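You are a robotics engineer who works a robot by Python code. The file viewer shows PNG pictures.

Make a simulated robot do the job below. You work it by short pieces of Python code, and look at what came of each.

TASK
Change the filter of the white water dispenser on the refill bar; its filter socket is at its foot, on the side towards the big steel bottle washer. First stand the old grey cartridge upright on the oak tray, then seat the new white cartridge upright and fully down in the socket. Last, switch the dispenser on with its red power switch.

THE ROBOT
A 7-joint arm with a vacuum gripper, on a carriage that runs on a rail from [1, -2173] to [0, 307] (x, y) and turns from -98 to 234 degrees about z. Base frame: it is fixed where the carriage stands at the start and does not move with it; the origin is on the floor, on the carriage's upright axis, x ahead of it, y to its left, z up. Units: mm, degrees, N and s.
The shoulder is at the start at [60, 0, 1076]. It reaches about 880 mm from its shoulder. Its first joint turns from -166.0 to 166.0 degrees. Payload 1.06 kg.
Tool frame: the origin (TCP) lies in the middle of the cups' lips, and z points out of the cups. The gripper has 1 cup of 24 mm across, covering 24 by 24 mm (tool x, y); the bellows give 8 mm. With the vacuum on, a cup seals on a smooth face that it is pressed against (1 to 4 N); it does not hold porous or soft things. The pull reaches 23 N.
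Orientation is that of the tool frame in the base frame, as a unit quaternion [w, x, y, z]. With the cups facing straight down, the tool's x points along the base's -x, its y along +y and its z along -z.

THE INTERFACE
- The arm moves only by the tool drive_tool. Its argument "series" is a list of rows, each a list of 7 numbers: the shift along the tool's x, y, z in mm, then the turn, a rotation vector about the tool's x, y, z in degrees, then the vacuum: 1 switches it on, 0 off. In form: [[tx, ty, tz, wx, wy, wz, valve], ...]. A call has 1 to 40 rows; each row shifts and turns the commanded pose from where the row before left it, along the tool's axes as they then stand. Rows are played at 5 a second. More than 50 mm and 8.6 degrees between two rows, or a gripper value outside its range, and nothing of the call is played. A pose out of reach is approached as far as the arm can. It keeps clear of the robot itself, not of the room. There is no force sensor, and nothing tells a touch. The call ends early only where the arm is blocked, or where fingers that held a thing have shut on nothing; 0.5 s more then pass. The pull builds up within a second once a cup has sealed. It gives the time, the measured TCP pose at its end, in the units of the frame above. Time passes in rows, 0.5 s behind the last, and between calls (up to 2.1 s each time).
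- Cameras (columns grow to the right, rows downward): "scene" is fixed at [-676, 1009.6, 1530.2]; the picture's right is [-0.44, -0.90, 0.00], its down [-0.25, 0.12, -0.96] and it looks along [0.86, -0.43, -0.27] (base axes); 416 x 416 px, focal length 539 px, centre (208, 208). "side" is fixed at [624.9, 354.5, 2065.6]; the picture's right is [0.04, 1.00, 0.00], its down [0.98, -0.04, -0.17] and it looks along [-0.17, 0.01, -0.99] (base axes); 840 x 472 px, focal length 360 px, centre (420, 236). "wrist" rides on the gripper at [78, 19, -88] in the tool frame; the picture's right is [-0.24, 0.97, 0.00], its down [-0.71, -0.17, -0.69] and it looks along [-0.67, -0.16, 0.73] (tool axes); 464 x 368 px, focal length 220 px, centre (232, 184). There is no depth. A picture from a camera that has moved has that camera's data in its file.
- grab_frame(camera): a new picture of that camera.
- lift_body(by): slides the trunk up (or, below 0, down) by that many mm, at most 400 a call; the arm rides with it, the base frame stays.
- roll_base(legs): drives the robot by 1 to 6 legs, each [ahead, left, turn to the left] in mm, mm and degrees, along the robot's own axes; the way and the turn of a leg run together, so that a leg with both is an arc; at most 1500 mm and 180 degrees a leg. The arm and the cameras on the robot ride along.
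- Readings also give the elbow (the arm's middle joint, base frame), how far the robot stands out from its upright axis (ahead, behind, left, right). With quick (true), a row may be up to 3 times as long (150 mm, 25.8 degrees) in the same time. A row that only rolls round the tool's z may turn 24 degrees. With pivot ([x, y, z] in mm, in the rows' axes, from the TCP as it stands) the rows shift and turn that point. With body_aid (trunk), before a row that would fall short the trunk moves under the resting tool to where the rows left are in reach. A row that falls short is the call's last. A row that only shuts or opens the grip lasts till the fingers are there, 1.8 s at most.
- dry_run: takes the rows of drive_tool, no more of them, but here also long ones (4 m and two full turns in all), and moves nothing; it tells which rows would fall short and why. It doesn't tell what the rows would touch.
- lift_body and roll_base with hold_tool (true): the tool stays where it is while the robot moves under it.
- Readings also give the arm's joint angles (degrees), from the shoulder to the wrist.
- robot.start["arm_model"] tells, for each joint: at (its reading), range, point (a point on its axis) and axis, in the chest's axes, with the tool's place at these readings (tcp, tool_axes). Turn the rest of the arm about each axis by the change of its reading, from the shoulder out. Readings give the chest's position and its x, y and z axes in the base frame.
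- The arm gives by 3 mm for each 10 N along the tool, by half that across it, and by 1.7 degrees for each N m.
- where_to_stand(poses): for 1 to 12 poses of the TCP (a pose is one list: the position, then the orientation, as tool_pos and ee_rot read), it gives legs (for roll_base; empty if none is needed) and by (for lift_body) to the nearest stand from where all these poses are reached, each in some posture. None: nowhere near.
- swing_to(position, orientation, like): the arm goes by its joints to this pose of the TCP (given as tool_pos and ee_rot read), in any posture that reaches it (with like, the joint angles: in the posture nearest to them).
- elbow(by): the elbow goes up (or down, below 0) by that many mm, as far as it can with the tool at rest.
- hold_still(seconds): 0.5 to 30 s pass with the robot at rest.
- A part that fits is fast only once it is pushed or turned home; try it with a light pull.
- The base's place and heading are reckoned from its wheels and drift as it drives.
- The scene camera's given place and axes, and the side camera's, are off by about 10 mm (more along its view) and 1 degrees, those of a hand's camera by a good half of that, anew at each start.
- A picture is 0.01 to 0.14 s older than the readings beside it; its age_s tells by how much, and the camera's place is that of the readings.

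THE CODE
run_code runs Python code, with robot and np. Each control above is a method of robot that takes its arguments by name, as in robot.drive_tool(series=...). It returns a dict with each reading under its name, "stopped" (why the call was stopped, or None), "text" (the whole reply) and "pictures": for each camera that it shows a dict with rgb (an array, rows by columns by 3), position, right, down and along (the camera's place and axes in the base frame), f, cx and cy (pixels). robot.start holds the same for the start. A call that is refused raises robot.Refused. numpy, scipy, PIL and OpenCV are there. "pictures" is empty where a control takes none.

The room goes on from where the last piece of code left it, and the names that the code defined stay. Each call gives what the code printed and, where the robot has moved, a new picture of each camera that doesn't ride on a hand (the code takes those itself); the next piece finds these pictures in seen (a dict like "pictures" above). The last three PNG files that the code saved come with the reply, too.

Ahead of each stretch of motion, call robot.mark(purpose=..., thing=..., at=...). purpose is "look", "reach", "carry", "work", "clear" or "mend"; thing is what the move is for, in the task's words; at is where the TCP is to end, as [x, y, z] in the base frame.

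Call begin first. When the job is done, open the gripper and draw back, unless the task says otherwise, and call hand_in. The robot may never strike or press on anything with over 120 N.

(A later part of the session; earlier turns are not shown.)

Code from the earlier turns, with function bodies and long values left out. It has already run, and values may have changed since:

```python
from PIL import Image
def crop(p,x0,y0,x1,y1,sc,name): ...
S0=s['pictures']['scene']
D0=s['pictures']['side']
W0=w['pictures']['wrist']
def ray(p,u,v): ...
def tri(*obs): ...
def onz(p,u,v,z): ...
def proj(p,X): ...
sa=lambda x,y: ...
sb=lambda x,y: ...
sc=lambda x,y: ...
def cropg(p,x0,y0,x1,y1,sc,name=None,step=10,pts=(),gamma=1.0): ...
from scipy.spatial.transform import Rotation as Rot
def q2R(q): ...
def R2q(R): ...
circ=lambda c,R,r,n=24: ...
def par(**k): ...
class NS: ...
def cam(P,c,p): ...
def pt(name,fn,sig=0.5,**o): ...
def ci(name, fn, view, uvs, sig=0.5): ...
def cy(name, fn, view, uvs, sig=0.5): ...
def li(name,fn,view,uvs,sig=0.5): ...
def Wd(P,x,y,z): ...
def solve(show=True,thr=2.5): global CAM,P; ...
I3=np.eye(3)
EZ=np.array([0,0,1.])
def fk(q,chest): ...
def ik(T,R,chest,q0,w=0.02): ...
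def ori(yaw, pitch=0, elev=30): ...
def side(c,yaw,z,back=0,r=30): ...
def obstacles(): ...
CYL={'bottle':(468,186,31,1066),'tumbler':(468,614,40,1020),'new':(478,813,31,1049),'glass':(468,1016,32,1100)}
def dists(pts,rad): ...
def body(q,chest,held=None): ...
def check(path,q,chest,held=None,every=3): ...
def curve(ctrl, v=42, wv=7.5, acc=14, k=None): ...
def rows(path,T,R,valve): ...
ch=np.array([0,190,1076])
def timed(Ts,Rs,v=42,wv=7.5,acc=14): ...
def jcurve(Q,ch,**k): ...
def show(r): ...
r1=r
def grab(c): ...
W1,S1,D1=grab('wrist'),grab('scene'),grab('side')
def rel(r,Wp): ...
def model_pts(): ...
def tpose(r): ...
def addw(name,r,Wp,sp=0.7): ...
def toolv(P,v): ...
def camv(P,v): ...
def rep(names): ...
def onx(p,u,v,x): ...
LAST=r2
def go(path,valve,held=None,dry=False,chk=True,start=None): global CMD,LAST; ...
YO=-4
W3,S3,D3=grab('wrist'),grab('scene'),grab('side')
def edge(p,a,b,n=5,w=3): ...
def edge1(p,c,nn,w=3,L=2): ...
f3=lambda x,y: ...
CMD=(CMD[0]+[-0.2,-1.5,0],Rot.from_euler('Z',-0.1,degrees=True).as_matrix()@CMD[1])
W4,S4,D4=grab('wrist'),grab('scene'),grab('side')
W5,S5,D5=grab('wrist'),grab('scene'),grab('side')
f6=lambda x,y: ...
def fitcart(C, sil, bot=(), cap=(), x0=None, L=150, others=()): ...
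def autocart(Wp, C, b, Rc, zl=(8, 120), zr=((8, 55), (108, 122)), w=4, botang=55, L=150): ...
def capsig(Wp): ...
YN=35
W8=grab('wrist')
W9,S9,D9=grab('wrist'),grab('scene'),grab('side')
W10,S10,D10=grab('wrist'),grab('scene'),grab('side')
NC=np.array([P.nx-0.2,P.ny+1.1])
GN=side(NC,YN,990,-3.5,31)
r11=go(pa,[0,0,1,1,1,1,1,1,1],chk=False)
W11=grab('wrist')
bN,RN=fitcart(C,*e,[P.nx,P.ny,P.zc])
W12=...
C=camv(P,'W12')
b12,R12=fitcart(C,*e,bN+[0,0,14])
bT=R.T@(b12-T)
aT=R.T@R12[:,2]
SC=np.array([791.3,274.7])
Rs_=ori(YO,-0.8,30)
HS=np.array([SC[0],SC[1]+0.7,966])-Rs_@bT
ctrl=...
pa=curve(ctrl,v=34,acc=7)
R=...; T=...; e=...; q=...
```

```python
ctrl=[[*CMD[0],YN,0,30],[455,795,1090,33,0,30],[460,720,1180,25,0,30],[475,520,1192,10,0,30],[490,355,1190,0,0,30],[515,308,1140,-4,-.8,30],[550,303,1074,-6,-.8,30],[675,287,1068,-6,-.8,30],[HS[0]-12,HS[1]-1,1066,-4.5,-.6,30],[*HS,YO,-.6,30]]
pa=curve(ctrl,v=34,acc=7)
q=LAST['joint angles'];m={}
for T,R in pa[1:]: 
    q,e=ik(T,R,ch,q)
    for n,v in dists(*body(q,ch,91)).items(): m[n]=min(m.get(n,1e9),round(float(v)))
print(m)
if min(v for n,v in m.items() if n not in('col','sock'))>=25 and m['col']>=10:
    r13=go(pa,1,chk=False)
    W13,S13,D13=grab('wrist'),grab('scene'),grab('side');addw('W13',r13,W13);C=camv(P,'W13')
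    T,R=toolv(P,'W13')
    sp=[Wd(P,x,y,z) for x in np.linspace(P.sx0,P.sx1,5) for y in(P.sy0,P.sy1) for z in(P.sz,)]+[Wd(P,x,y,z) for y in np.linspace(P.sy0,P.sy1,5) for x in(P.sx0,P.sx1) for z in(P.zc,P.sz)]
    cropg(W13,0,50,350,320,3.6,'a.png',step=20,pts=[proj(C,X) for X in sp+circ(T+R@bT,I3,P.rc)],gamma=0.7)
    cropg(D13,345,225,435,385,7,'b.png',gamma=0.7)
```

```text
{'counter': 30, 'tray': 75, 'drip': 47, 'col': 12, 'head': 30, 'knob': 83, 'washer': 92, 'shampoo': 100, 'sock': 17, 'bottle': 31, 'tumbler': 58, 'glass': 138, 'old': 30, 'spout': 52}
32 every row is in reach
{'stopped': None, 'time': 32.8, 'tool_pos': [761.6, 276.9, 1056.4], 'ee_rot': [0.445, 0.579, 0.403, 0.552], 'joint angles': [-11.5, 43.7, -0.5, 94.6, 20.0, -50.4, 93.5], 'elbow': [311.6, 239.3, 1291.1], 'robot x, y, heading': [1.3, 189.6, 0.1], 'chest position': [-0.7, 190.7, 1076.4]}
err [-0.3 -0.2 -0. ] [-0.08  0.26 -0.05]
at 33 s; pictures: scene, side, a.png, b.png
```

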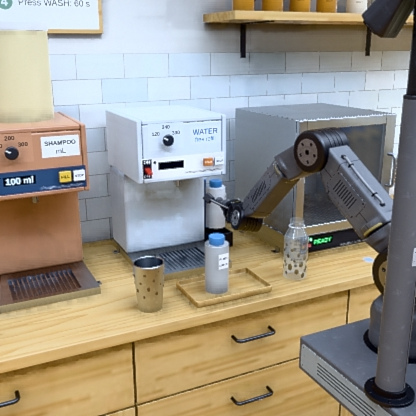

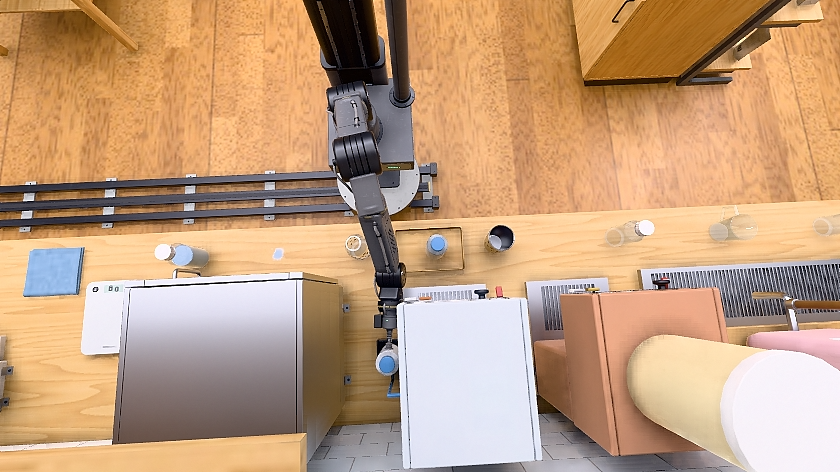

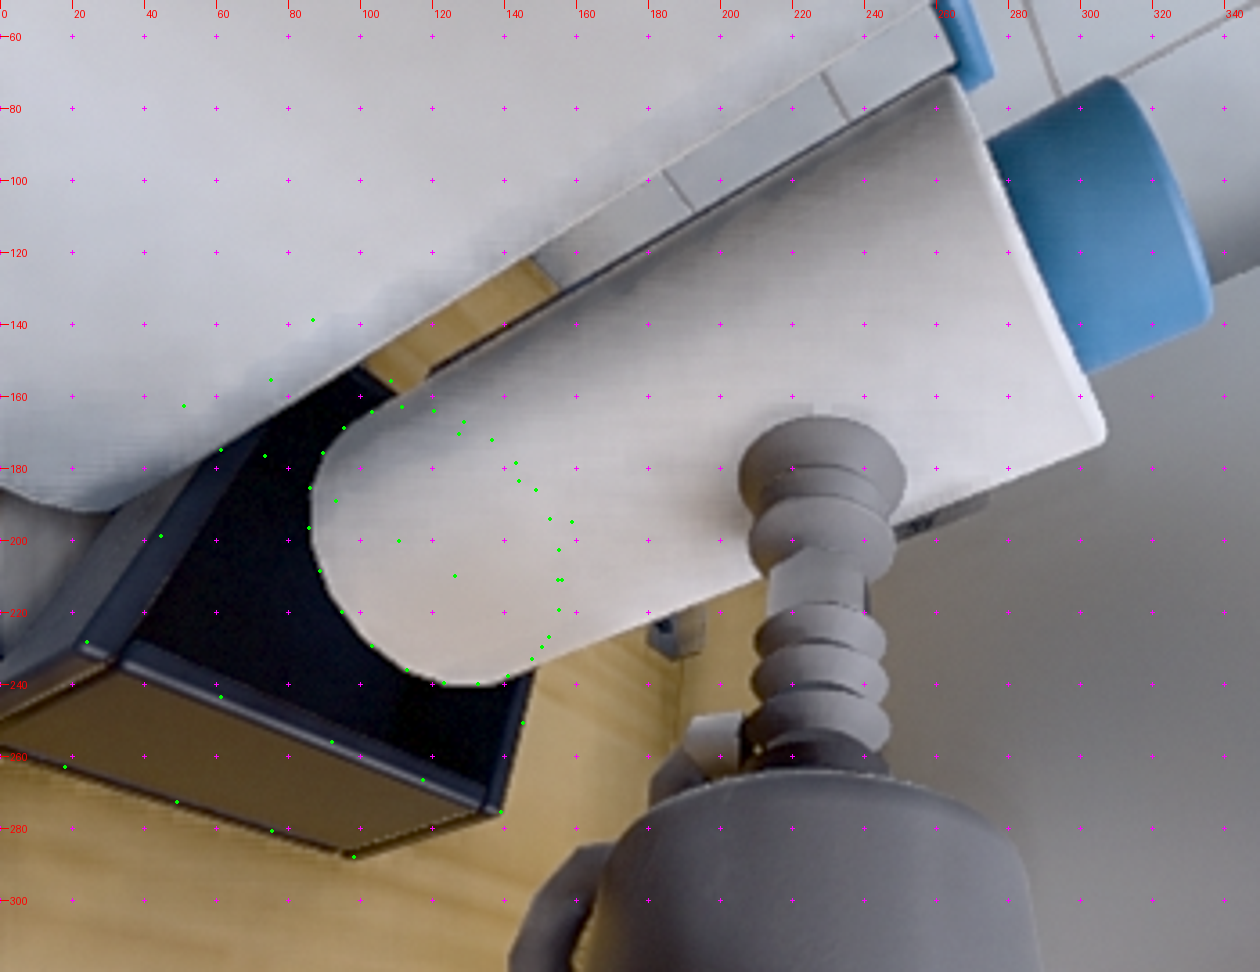

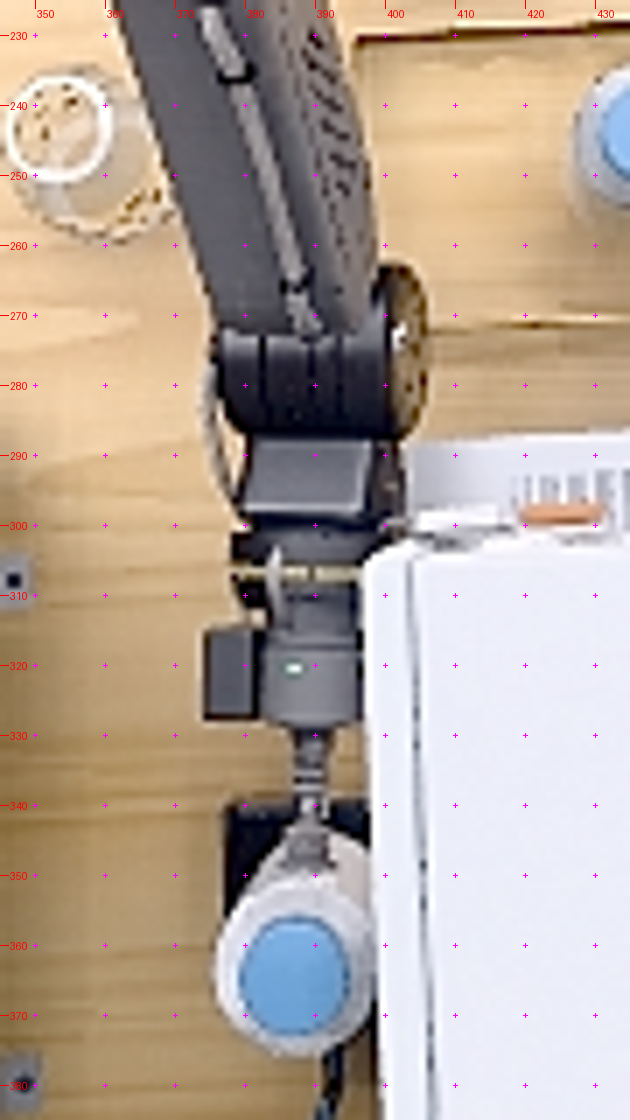

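```python
e=autocart(W13,C,T+R@bT,I3,zr=((15,45),(115,124)),w=2)
b13,R13=fitcart(C,*e,T+R@bT)
print('socket centre',(P.sx0+P.sx1)/2,(P.sy0+P.sy1)/2,'old',P.ox,P.oy,P.oz,'new len',P.nz-P.zc)
zb=P.oz-150
dxy=np.array([P.ox,P.oy])-b13[:2];print(dxy,b13[2]-zb)
if np.linalg.norm(dxy)<3:
    E=CMD[0]+[dxy[0],dxy[1],zb-b13[2]-1.0]
    pa=[(np.r_[E[:2],E[2]+h],CMD[1]) for h in(58,51,43,34,25,16,9,4,1.5,0)]
    r14=go(pa,1,chk=False)
    W14,S14,D14=grab('wrist'),grab('scene'),grab('side');addw('W14',r14,W14);C=camv(P,'W14');T,R=toolv(P,'W14')
    print(capsig(W13),capsig(W14))
    e=autocart(W14,C,T+R@bT,I3,zl=(55,120),zr=((45,60),(115,124)),w=3,botang=0);fitcart(C,*e,T+R@bT)
    cropg(W14,60,50,360,280,4.2,'a.png',step=20,pts=[proj(C,X) for X in model_pts()],gamma=0.8)
```

```text
cart bottom [789.9 275.  965.3] tilt [-0.81 -0.24] rms px 0.4
socket centre 791.6111183870904 274.4937939117716 old 791.1579664993496 274.593362350672 1055.2234842153982 new len 149.251009019281
[ 1.22213479 -0.45020317] 60.05157403465546
10 every row is in reach
{'stopped': None, 'time': 34.9, 'tool_pos': [763.7, 276.0, 996.9], 'ee_rot': [0.446, 0.578, 0.402, 0.553], 'joint angles': [-11.9, 51.2, -1.1, 92.7, 18.7, -55.7, 96.3], 'elbow': [335.4, 247.3, 1255.9], 'robot x, y, heading': [1.3, 189.6, 0.1], 'chest position': [-0.6, 190.8, 1076.2]}
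err [ 0.4 -0.2  1.7] [-0.07  0.07 -0.06]
[[327.08, 101.57], [291.26, 79.51], [318.6, 147.49]] [[324.12, 102.75], [291.25, 79.51], [318.61, 147.52]]
cart bottom [792.  274.4 906.1] tilt [-0.87 -0.34] rms px 0.33
at 35 s; pictures: scene, side, a.png
```

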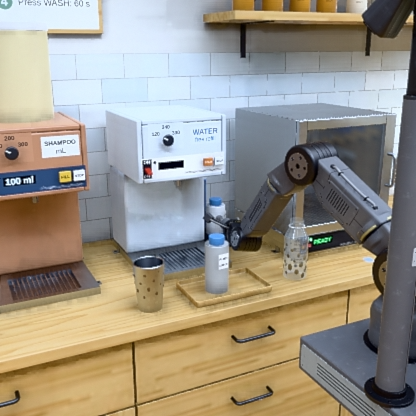

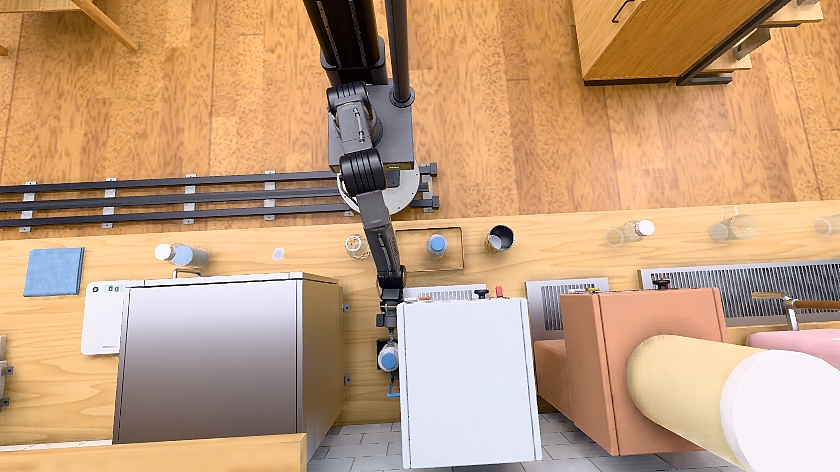

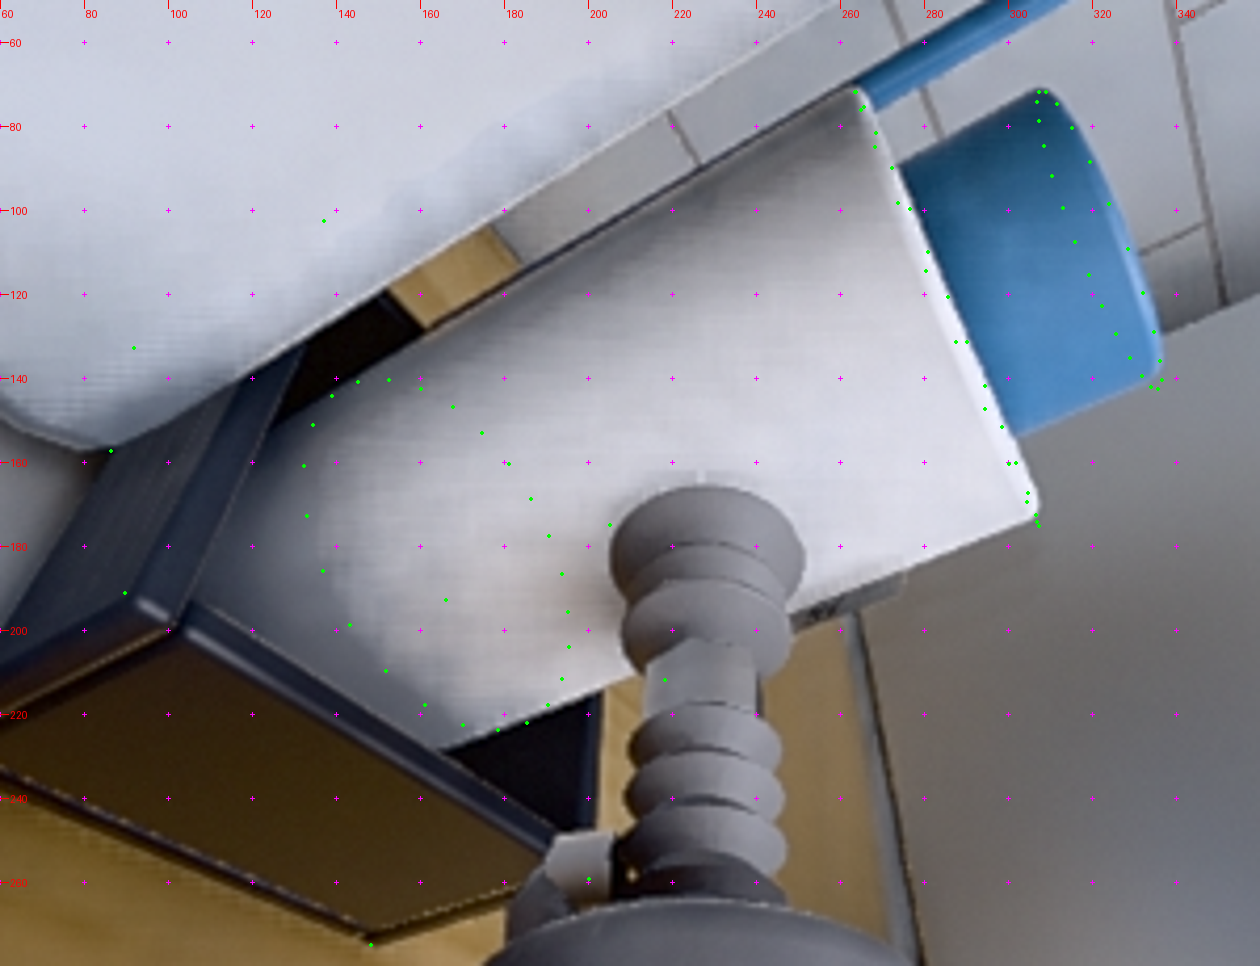

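```python
import cv2
def shift(A,B,box):
    x0,y0,x1,y1=box
    def g(p):
        a=np.asarray(p['rgb']).astype(np.float32);return cv2.GaussianBlur(a.mean(2),(0,0),0.8)
    a=g(A)[y0:y1,x0:x1];M=np.float32([[1,0,x0],[0,1,y0]])
    try: cc,M=cv2.findTransformECC(a,g(B),M,cv2.MOTION_TRANSLATION,(3,100,1e-5),None,1)
    except Exception as ex: return None
    return (round(float(M[0,2]-x0),2),round(float(M[1,2]-y0),2),round(cc,3))
BX={'sock':(80,180,125,215),'sock2':(130,255,175,280),'cap':(295,62,325,95),'shoulder':(290,150,315,182)}
robot.mark(purpose='work',thing='new white cartridge',at=[float(x) for x in E+[0,0,-3]])
r15=go([(E+[0,0,-h],CMD[1]) for h in(1.2,2.3,3)],1,chk=False)
W15=grab('wrist');addw('W15',r15,W15)
for n,bx in BX.items(): print(n,'14->15',shift(W14,W15,bx),'4->15',shift(W4,W15,bx),'13->14',shift(W13,W14,bx) if n[0]!='s' or n=='shoulder' else '')
C=camv(P,'W15');cropg(W15,60,50,360,280,4.2,'a.png',step=20,pts=[proj(C,X) for X in model_pts()],gamma=0.8)
```

```text
3 every row is in reach
{'stopped': None, 'time': 35.6, 'tool_pos': [763.2, 275.9, 996.7], 'ee_rot': [0.446, 0.578, 0.399, 0.554], 'joint angles': [-11.8, 51.4, -1.0, 92.7, 18.7, -56.1, 96.4], 'elbow': [336.6, 249.1, 1253.1], 'robot x, y, heading': [1.3, 189.6, 0.1], 'chest position': [-1.2, 190.6, 1076.3]}
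err [-0.3 -0.7  4.3] [ 0.11 -0.15 -0.19]
sock 14->15 (0.46, -0.65, 0.991) 4->15 (0.69, 0.16, 0.803) 13->14 
sock2 14->15 (0.29, -0.28, 0.997) 4->15 (0.2, 0.74, 0.995) 13->14 
cap 14->15 (0.06, 0.12, 1.0) 4->15 (-0.21, 2.03, 0.999) 13->14 (-0.19, -0.04, 0.992)
shoulder 14->15 (0.1, 0.11, 1.0) 4->15 (0.09, 1.09, 0.981) 13->14 (-0.21, 0.02, 0.998)
at 36 s; pictures: scene, side, a.png
```

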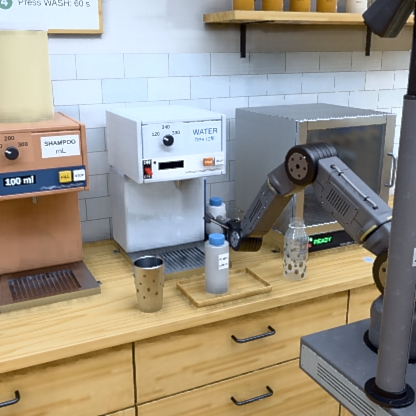

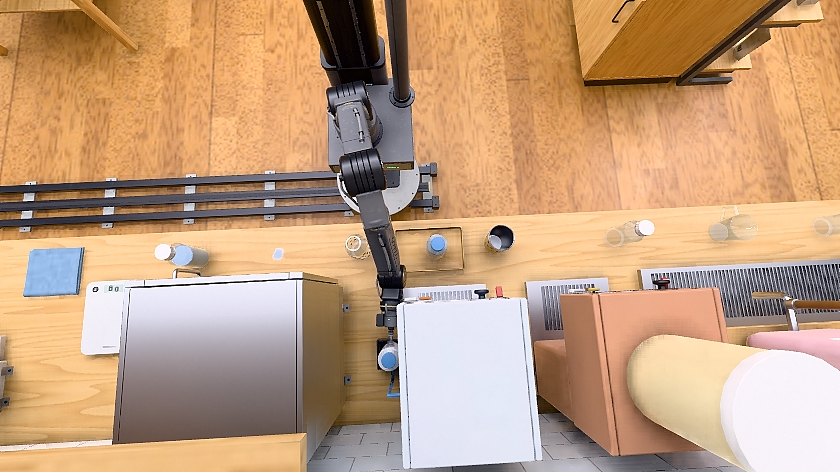

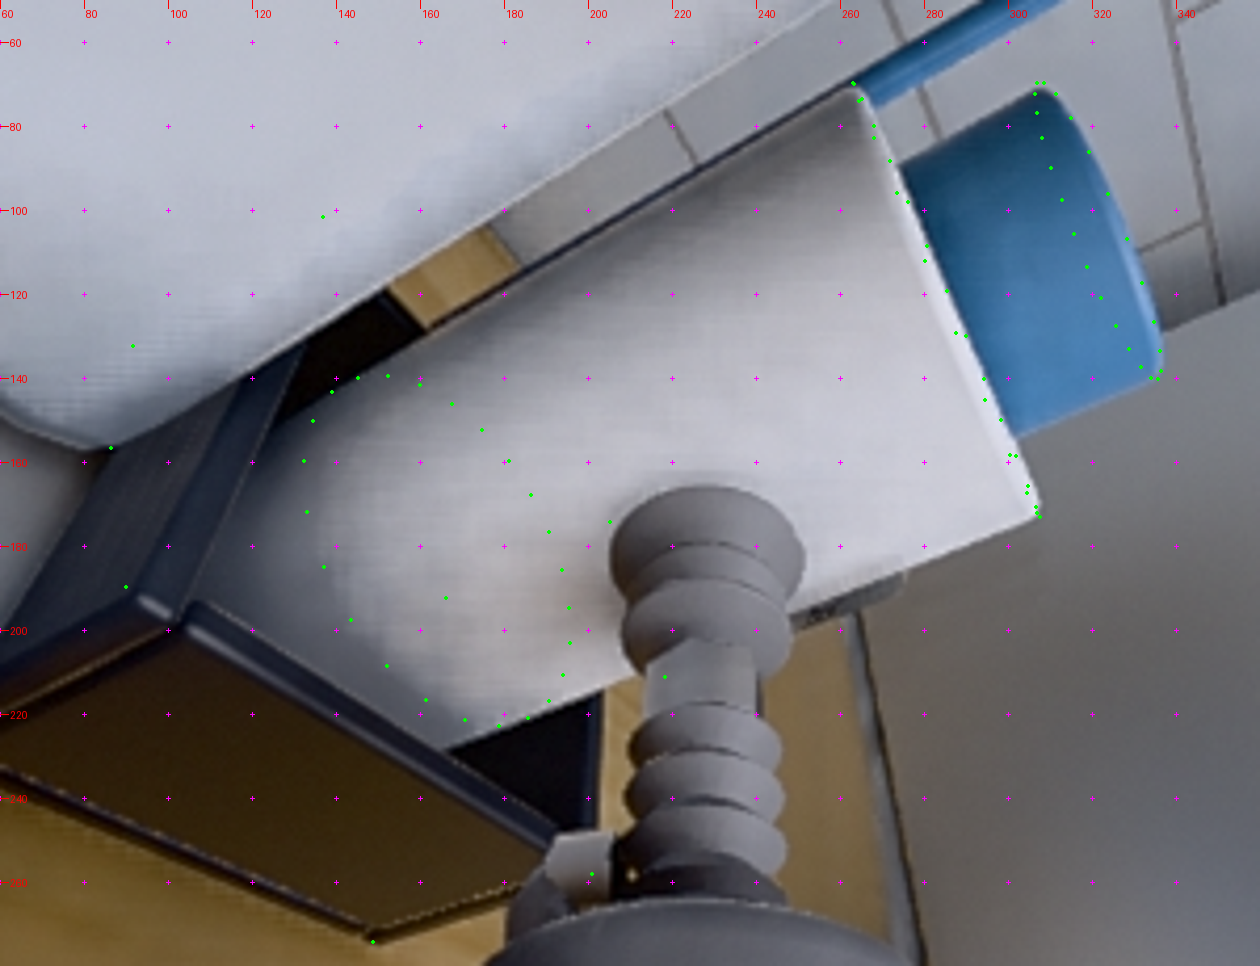

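```python
S15,D15=grab('scene'),grab('side')
print('label 4->5',shift(W4,W5,(180,175,208,205)),shift(W4,W5,(235,152,262,170)),' 8->9',shift(W8,W9,(180,175,208,205)))
def capc(p,box):
    x0,y0,x1,y1=box;a=np.asarray(p['rgb']).astype(float)[y0:y1,x0:x1];w=np.clip((a[...,2]-a[...,0])-55,0,40);Y,X=np.mgrid[y0:y1,x0:x1]
    return round((w*X).sum()/w.sum()+.5,2),round((w*Y).sum()/w.sum()+.5,2)
print('scene old/new',capc(S0,(208,192,226,210)),capc(S15,(208,192,226,210)))
print('side old/new',capc(D0,(378,350,398,369)),capc(D15,(378,350,398,369)))
a=cropg(S0,195,185,240,255,12,step=5);b_=cropg(S15,195,185,240,255,12,step=5)
im=Image.new('RGB',(a.width*2,a.height));im.paste(a,(0,0));im.paste(b_,(a.width,0));im.save('a.png')
addw('W1',r1,W1);C1=camv(P,'W1');print(proj(C1,[615,552,1203]))
a=cropg(W0,360,285,395,320,16,step=5);b_=cropg(S0,132,152,167,187,16,step=5)
im=Image.new('RGB',(a.width*2,a.height));im.paste(a,(0,0));im.paste(b_,(a.width,0));im.save('b.png')
cropg(D0,485,278,515,305,20,'c.png',step=5)
rep('px fx p0 p1 pz0 pz1 hz0 ledy ledz kx ky kz')
```

```text
label 4->5 (0.02, 0.3, 0.971) (-0.17, -0.26, 0.994)  8->9 (-0.98, 0.43, 0.977)
scene old/new (np.float64(216.36), np.float64(201.53)) (np.float64(216.15), np.float64(201.54))
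side old/new (np.float64(388.6), np.float64(360.19)) (np.float64(388.54), np.float64(360.56))
[298.49716899 303.56655975]
px=638.1  fx=639.0  p0=564.4  p1=539.9  pz0=1184.7  pz1=1235.0  hz0=1171.4  ledy=530.4  ledz=1225.8  kx=620.4  ky=496.7  kz=1285.2
at 36 s; pictures: a.png, b.png, c.png
```

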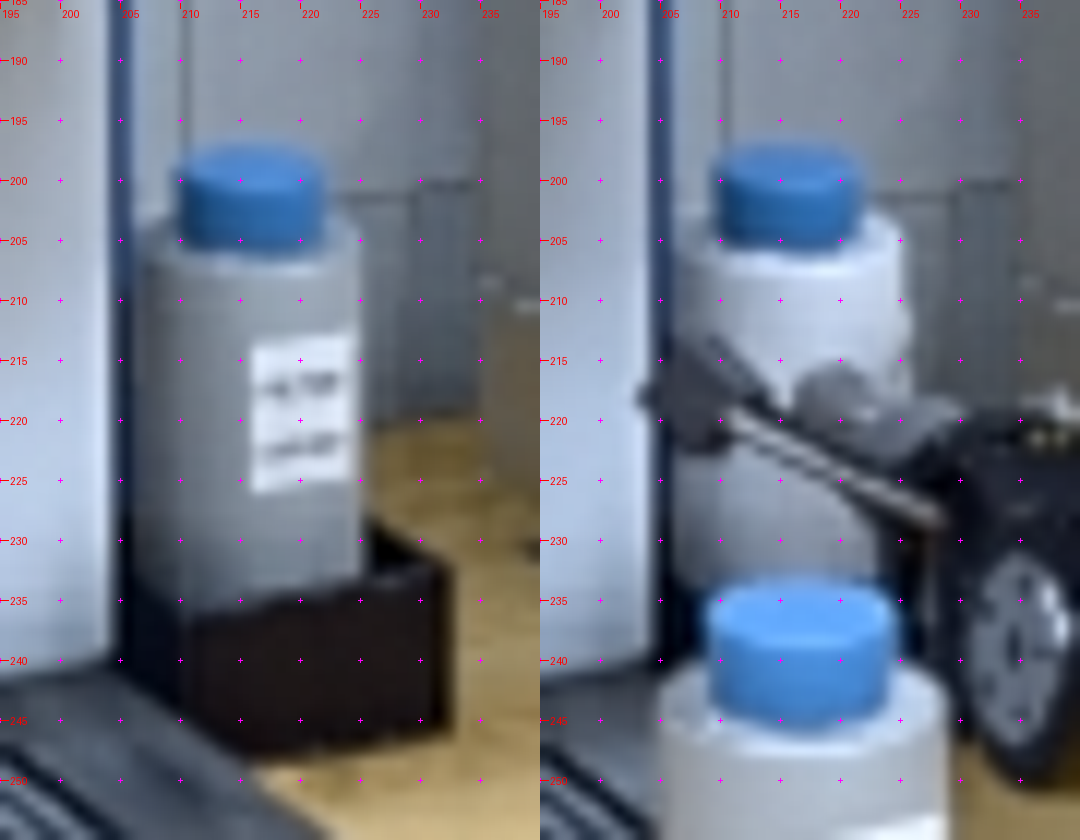

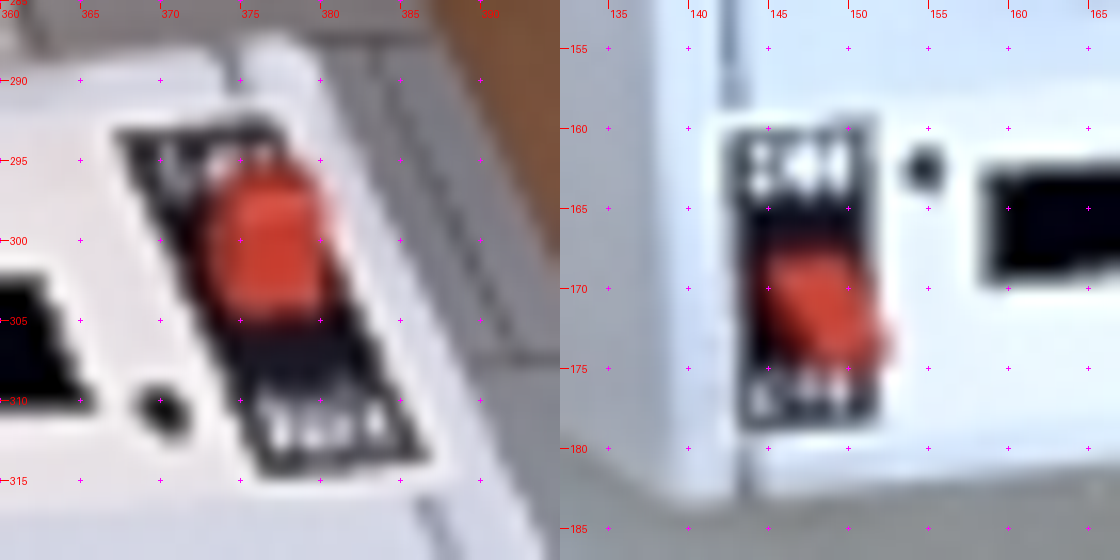

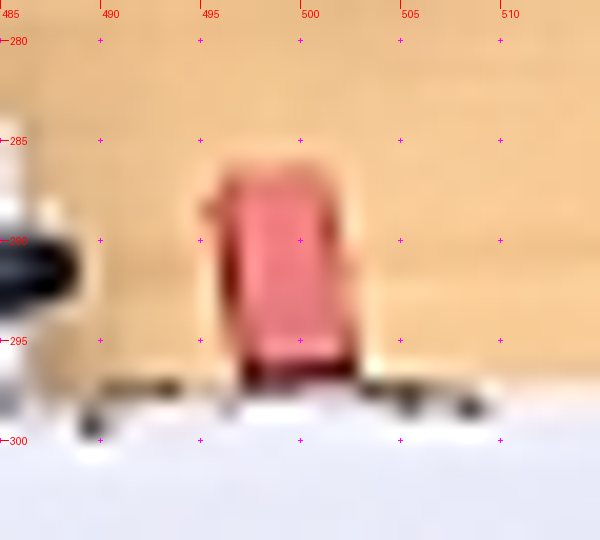

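```python
print('old cap before / under the cup',capc(D0,(378,350,398,369)),capc(D3,(378,350,398,369)),capc(D4,(378,350,398,369)))
cropg(W1,280,288,320,328,16,'a.png',step=5)
print('tip',tri((CAM['S0'],149.8,173.7),(CAM['W0'],377,297.5),(CAM['D0'],498.6,286.8)))
YS=5
PS=np.array([596,549.7,1177])
E1=E+[0,0,0.3]
ctrl=[[*E1,YO,-.6,30],[*(E1+[-35,2.5,1]),YO,-.6,30],[665,290,1050,-6,0,30],[575,312,1135,-5,0,30],[555,420,1175,0,0,30],[565,540,1177,YS,0,30],[*PS,YS,0,30]]
pb=curve(ctrl,v=40,acc=8)
CYL['newseated']=(791.5,274.6,31,1055)
q=LAST['joint angles']
for T,R in pb: 
    q,e=ik(T,R,ch,q);d=dists(*body(q,ch));print(T.round(0),q.round(0),{n:round(float(v)) for n,v in d.items() if v<40})
```

```text
old cap before / under the cup (np.float64(388.6), np.float64(360.19)) (np.float64(388.63), np.float64(360.16)) (np.float64(388.97), np.float64(360.89))
tip (array([ 614.2,  552.7, 1203.5]), [1.4, 1.7, 1.0])
[759. 277. 996.] [-12.  51.  -1.  94.  19. -57.  96.] {'tray': 33, 'drip': 38, 'sock': 35, 'bottle': 24, 'newseated': 2}
[747. 278. 998.] [-12.  49.  -1.  97.  19. -58.  97.] {'tray': 33, 'drip': 39, 'sock': 39, 'bottle': 25, 'newseated': 13}
[ 729.  280. 1003.] [-13.  47.  -1. 101.  20. -60.  97.] {'tray': 38, 'bottle': 25, 'newseated': 31}
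[ 707.  283. 1015.] [-14.  43.  -0. 106.  21. -61.  96.] {'bottle': 31}
[ 682.  287. 1036.] [-15.  38.   0. 112.  24. -62.  95.] {'bottle': 31, 'old': 30}
[ 654.  293. 1061.] [-16.  31.   1. 118.  26. -62.  93.] {'bottle': 38, 'old': 26}
[ 627.  299. 1086.] [-18.  25.   2. 123.  29. -61.  91.] {'old': 37}
[ 600.  309. 1112.] [-19.  19.   3. 127.  31. -60.  88.] {}
[ 579.  329. 1135.] [-22.  14.   4. 129.  36. -59.  85.] {}
[ 566.  360. 1153.] [-24.  12.   6. 128.  40. -58.  80.] {}
[ 561.  395. 1164.] [-27.  12.   8. 125.  45. -57.  76.] {}
[ 558.  432. 1172.] [-29.  13.  10. 121.  48. -58.  73.] {}
[ 559.  470. 1176.] [-32.  16.  12. 117.  50. -58.  70.] {}
[ 563.  502. 1176.] [-34.  19.  13. 112.  52. -58.  67.] {}
[ 571.  527. 1177.] [-35.  22.  13. 108.  53. -58.  65.] {}
[ 582.  542. 1177.] [-35.  25.  13. 104.  53. -57.  63.] {}
[ 592.  548. 1177.] [-35.  26.  13. 101.  53. -56.  63.] {'head': 37}
[ 596.  550. 1177.] [-35.  27.  13. 100.  53. -56.  62.] {'head': 33}
at 36 s; pictures: a.png
```

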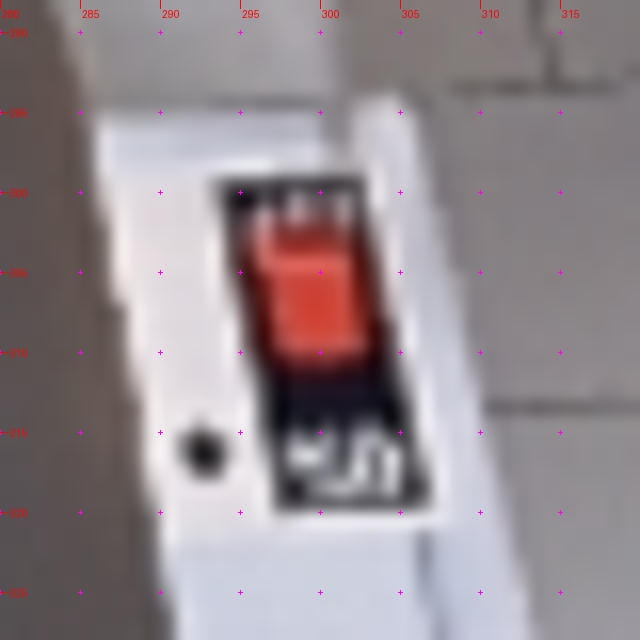

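```python
robot.mark(purpose='clear',thing='new white cartridge',at=[682,287,1036])
r16=go([(E+[0,0,-1],CMD[1]),(E1,CMD[1]),(E1,CMD[1])],[1,0,0],chk=False)
robot.mark(purpose='reach',thing='red power switch',at=[625,552,1180])
r17=go(pb,0,chk=False)
W17,S17,D17=grab('wrist'),grab('scene'),grab('side');addw('W17',r17,W17);C=camv(P,'W17')
mp=[Wd(P,P.px,y,z) for y in(P.p0,P.p1) for z in(P.pz0,P.pz1)]+[Wd(P,P.px,y,z) for y in(P.q0,P.q1) for z in(P.qz0,P.qz1)]+[np.array([614.2,552.7,1203.5])]
cropg(W17,190,70,350,220,7.5,'a.png',pts=[proj(C,X) for X in mp],gamma=0.8)
print('scene old/new',capc(S0,(208,192,226,210)),capc(S17,(208,192,226,210)))
print('side old/new',capc(D0,(378,350,398,369)),capc(D17,(378,350,398,369)))
```

```text
3 every row is in reach
{'stopped': None, 'time': 36.9, 'tool_pos': [763.4, 277.2, 996.4], 'ee_rot': [0.446, 0.578, 0.399, 0.554], 'joint angles': [-11.8, 51.5, -1.0, 92.7, 18.6, -56.2, 96.5], 'elbow': [337.2, 251.6, 1255.1], 'robot x, y, heading': [1.3, 189.6, 0.1], 'chest position': [-0.8, 190.7, 1076.2]}
err [-0.   0.1  0.3] [ 0.11 -0.14 -0.16]
18 every row is in reach
{'stopped': None, 'time': 40.8, 'tool_pos': [596.8, 549.2, 1177.4], 'ee_rot': [0.398, 0.548, 0.447, 0.584], 'joint angles': [-35.7, 26.8, 11.7, 100.5, 52.9, -55.6, 62.9], 'elbow': [203.7, 302.0, 1357.0], 'robot x, y, heading': [1.3, 189.6, 0.1], 'chest position': [-0.7, 190.8, 1076.0]}
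err [ 0.2 -0.9  0.3] [ 0.16  0.05 -0.09]
scene old/new (np.float64(216.36), np.float64(201.53)) (np.float64(219.83), np.float64(205.5))
side old/new (np.float64(388.6), np.float64(360.19)) (np.float64(388.61), np.float64(360.79))
at 41 s; pictures: scene, side, a.png
```

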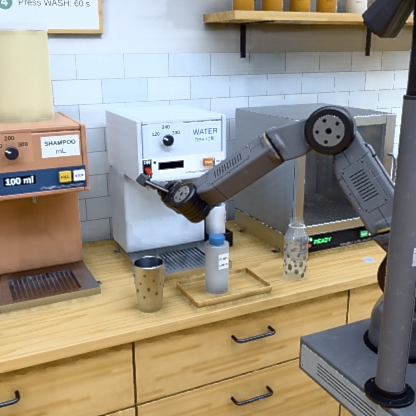

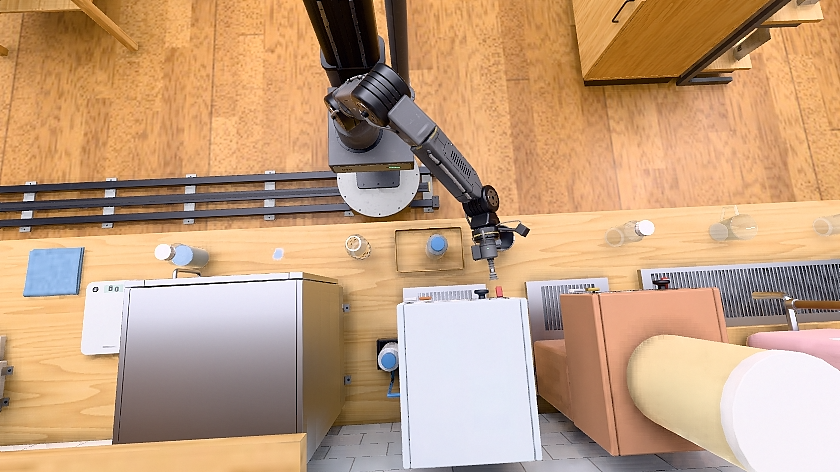

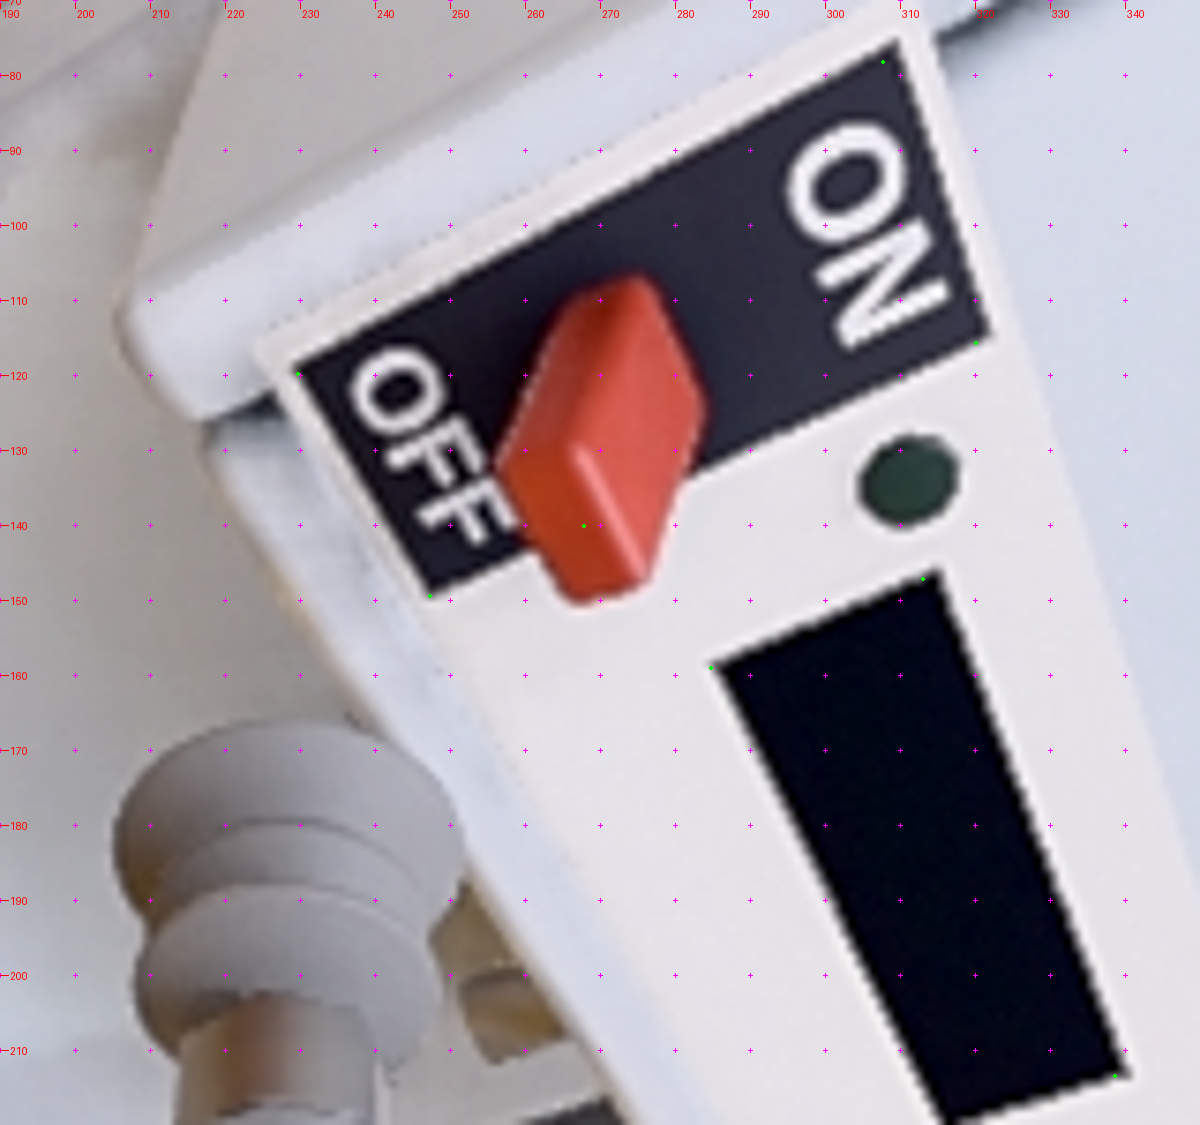

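```python
f17=lambda x,y:(190+x/7.5,70+y/7.5)
pt('plTL',lambda P:Wd(P,P.px,P.p0,P.pz1),W17=f17(900,38));pt('plTR',lambda P:Wd(P,P.px,P.p1,P.pz1),W17=f17(993,336))
pt('plBL',lambda P:Wd(P,P.px,P.p0,P.pz0),W17=f17(290,370));pt('plBR',lambda P:Wd(P,P.px,P.p1,P.pz0),W17=f17(428,601))
pt('dTL',lambda P:Wd(P,P.px,P.q0,P.qz1),W17=f17(940,567));pt('dTR',lambda P:Wd(P,P.px,P.q1,P.qz1),W17=f17(1132,1077));pt('dBL',lambda P:Wd(P,P.px,P.q0,P.qz0),W17=f17(708,663))
pt('led',lambda P:Wd(P,P.px-1,P.ledy,P.ledz),W17=f17(909,481))
solve(False);rep('px fx p0 p1 pz0 pz1 _W17t0 _W17t1 _W17t2');C=CAM['W17'];T,R=toolv(P,'W17');print(T.round(1),CMD[0])
def ony(p,u,v,y):
    o,d=ray(p,u,v);return (o+d*(y-o[1])/d[1]).round(1)
yc=(P.p0+P.p1)/2
for hw in(6,6.5,7):
    print(hw,'tip top',ony(C,*f17(575,445),yc+hw),ony(C,*f17(650,585),yc-hw),'tip bottom',ony(C,*f17(492,468),yc+hw),ony(C,*f17(570,611),yc-hw),'root top',ony(C,*f17(645,268),yc+hw),ony(C,*f17(710,405),yc-hw))
```

```text
px=637.2  fx=639.0  p0=564.9  p1=539.8  pz0=1184.4  pz1=1235.8  _W17t0=0.3  _W17t1=-0.5  _W17t2=-0.2
[ 596.5  548.3 1177.1] [ 596.   549.7 1177. ]
6 tip top [ 614.2  558.4 1205.2] [ 612.7  546.4 1205.7] tip bottom [ 616.9  558.4 1198.9] [ 614.   546.4 1199.4] root top [ 638.1  558.4 1213.3] [ 635.4  546.4 1213.7]
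6.5 tip top [ 613.2  558.9 1205.4] [ 613.6  545.9 1205.6] tip bottom [ 615.8  558.9 1199.1] [ 614.9  545.9 1199.3] root top [ 636.8  558.9 1213.4] [ 636.4  545.9 1213.7]
7 tip top [ 612.1  559.4 1205.5] [ 614.4  545.4 1205.5] tip bottom [ 614.7  559.4 1199.3] [ 615.8  545.4 1199.1] root top [ 635.5  559.4 1213.5] [ 637.5  545.4 1213.7]
at 41 s; pictures: none, as the robot has not moved
```

```python
robot.mark(purpose='work',thing='red power switch',at=[624.5,553.3,1198])
pa=[(np.array(p,float),ori(YS)) for p in([601,550.5,1177],[610,551.8,1177.5],[619,552.8,1179],[624,553.3,1183],[624.5,553.3,1188],[624.5,553.3,1192],[624.5,553.3,1195.5],[624.5,553.3,1198])]
r18=go(pa,0,chk=False)
W18,S18,D18=grab('wrist'),grab('scene'),grab('side');addw('W18',r18,W18);C=camv(P,'W18')
cropg(W18,160,90,360,290,6,'a.png',step=20,gamma=0.8)
```

```text
8 every row is in reach
{'stopped': None, 'time': 42.9, 'tool_pos': [626.4, 553.2, 1200.6], 'ee_rot': [0.398, 0.547, 0.447, 0.585], 'joint angles': [-34.5, 28.6, 11.2, 93.5, 54.2, -51.2, 58.7], 'elbow': [213.1, 304.5, 1348.5], 'robot x, y, heading': [1.3, 189.6, 0.1], 'chest position': [-0.9, 190.8, 1076.0]}
err [ 0.9 -0.2  2. ] [ 0.16 -0.05  0.03]
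at 43 s; pictures: scene, side, a.png
```

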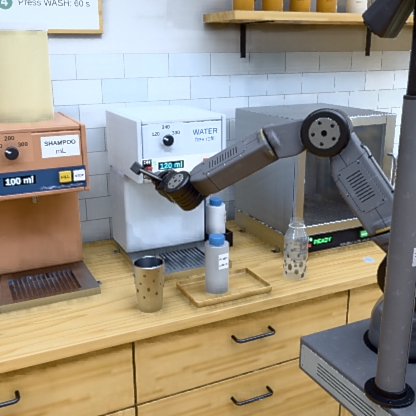

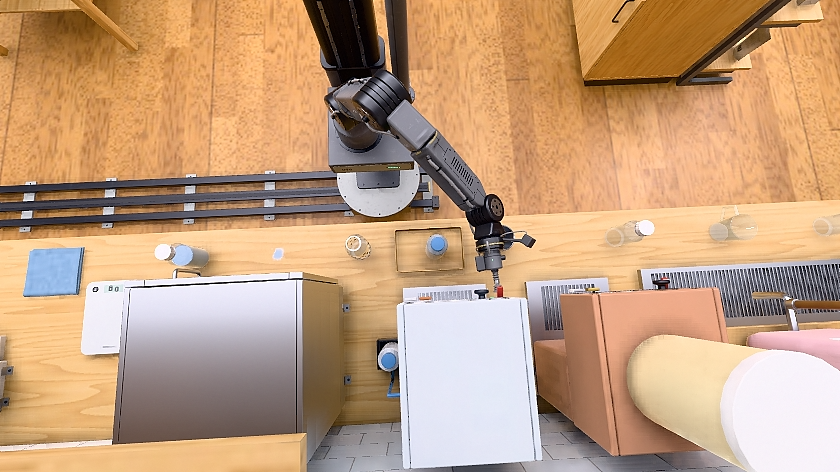

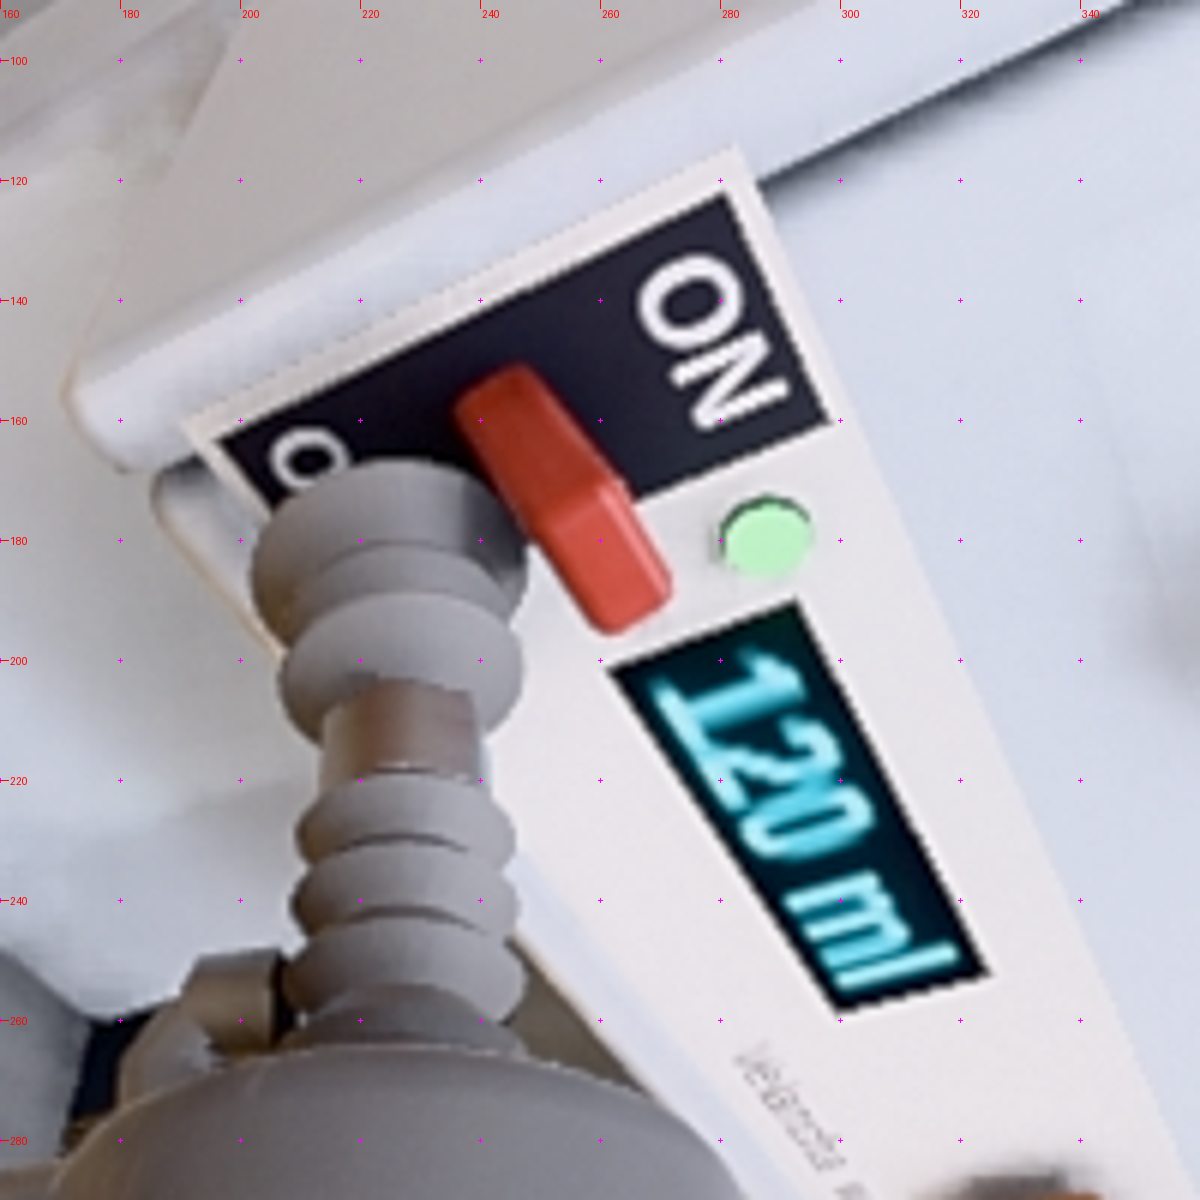

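```python
robot.mark(purpose='clear',thing='red power switch',at=[470,540,1270])
pa=curve([[*CMD[0],YS,0,30],[606,551.7,1190,YS,0,30],[540,546,1205,YS,0,30],[470,540,1270,YS,0,30]],v=35,acc=8)
r19=go(pa,0)
W19,S19,D19=grab('wrist'),grab('scene'),grab('side')
print('scene old/new',capc(S0,(208,192,226,210)),capc(S19,(208,192,226,210)))
print('side old/new',capc(D0,(378,350,398,369)),capc(D19,(378,350,398,369)))
crop(S19,30,80,330,350,4,'a.png');crop(D19,330,200,630,430,4,'b.png');crop(W19,0,0,464,368,2.5,'c.png')
```

```text
0 [ 621.  553. 1197.] [-35.  28.  11.  94.  54. -52.  59.] 0.0
9 [ 470.  540. 1270.] [-41.   6.  17. 112.  69. -59.  50.] 0.0
{'head': (8, 0), 'knob': (71, 0)}
10 every row is in reach
{'stopped': None, 'time': 45.1, 'tool_pos': [469.5, 538.1, 1270.2], 'ee_rot': [0.398, 0.547, 0.447, 0.585], 'joint angles': [-40.6, 5.8, 17.4, 112.7, 69.0, -58.8, 50.2], 'elbow': [105.7, 245.6, 1400.2], 'robot x, y, heading': [1.3, 189.6, 0.1], 'chest position': [-0.8, 190.7, 1076.0]}
err [-0.5 -2.1  0.3] [ 0.16 -0.05 -0.  ]
scene old/new (np.float64(216.36), np.float64(201.53)) (np.float64(216.14), np.float64(201.49))
side old/new (np.float64(388.6), np.float64(360.19)) (np.float64(388.62), np.float64(360.79))
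at 45 s; pictures: scene, side, a.png, b.png, c.png
```

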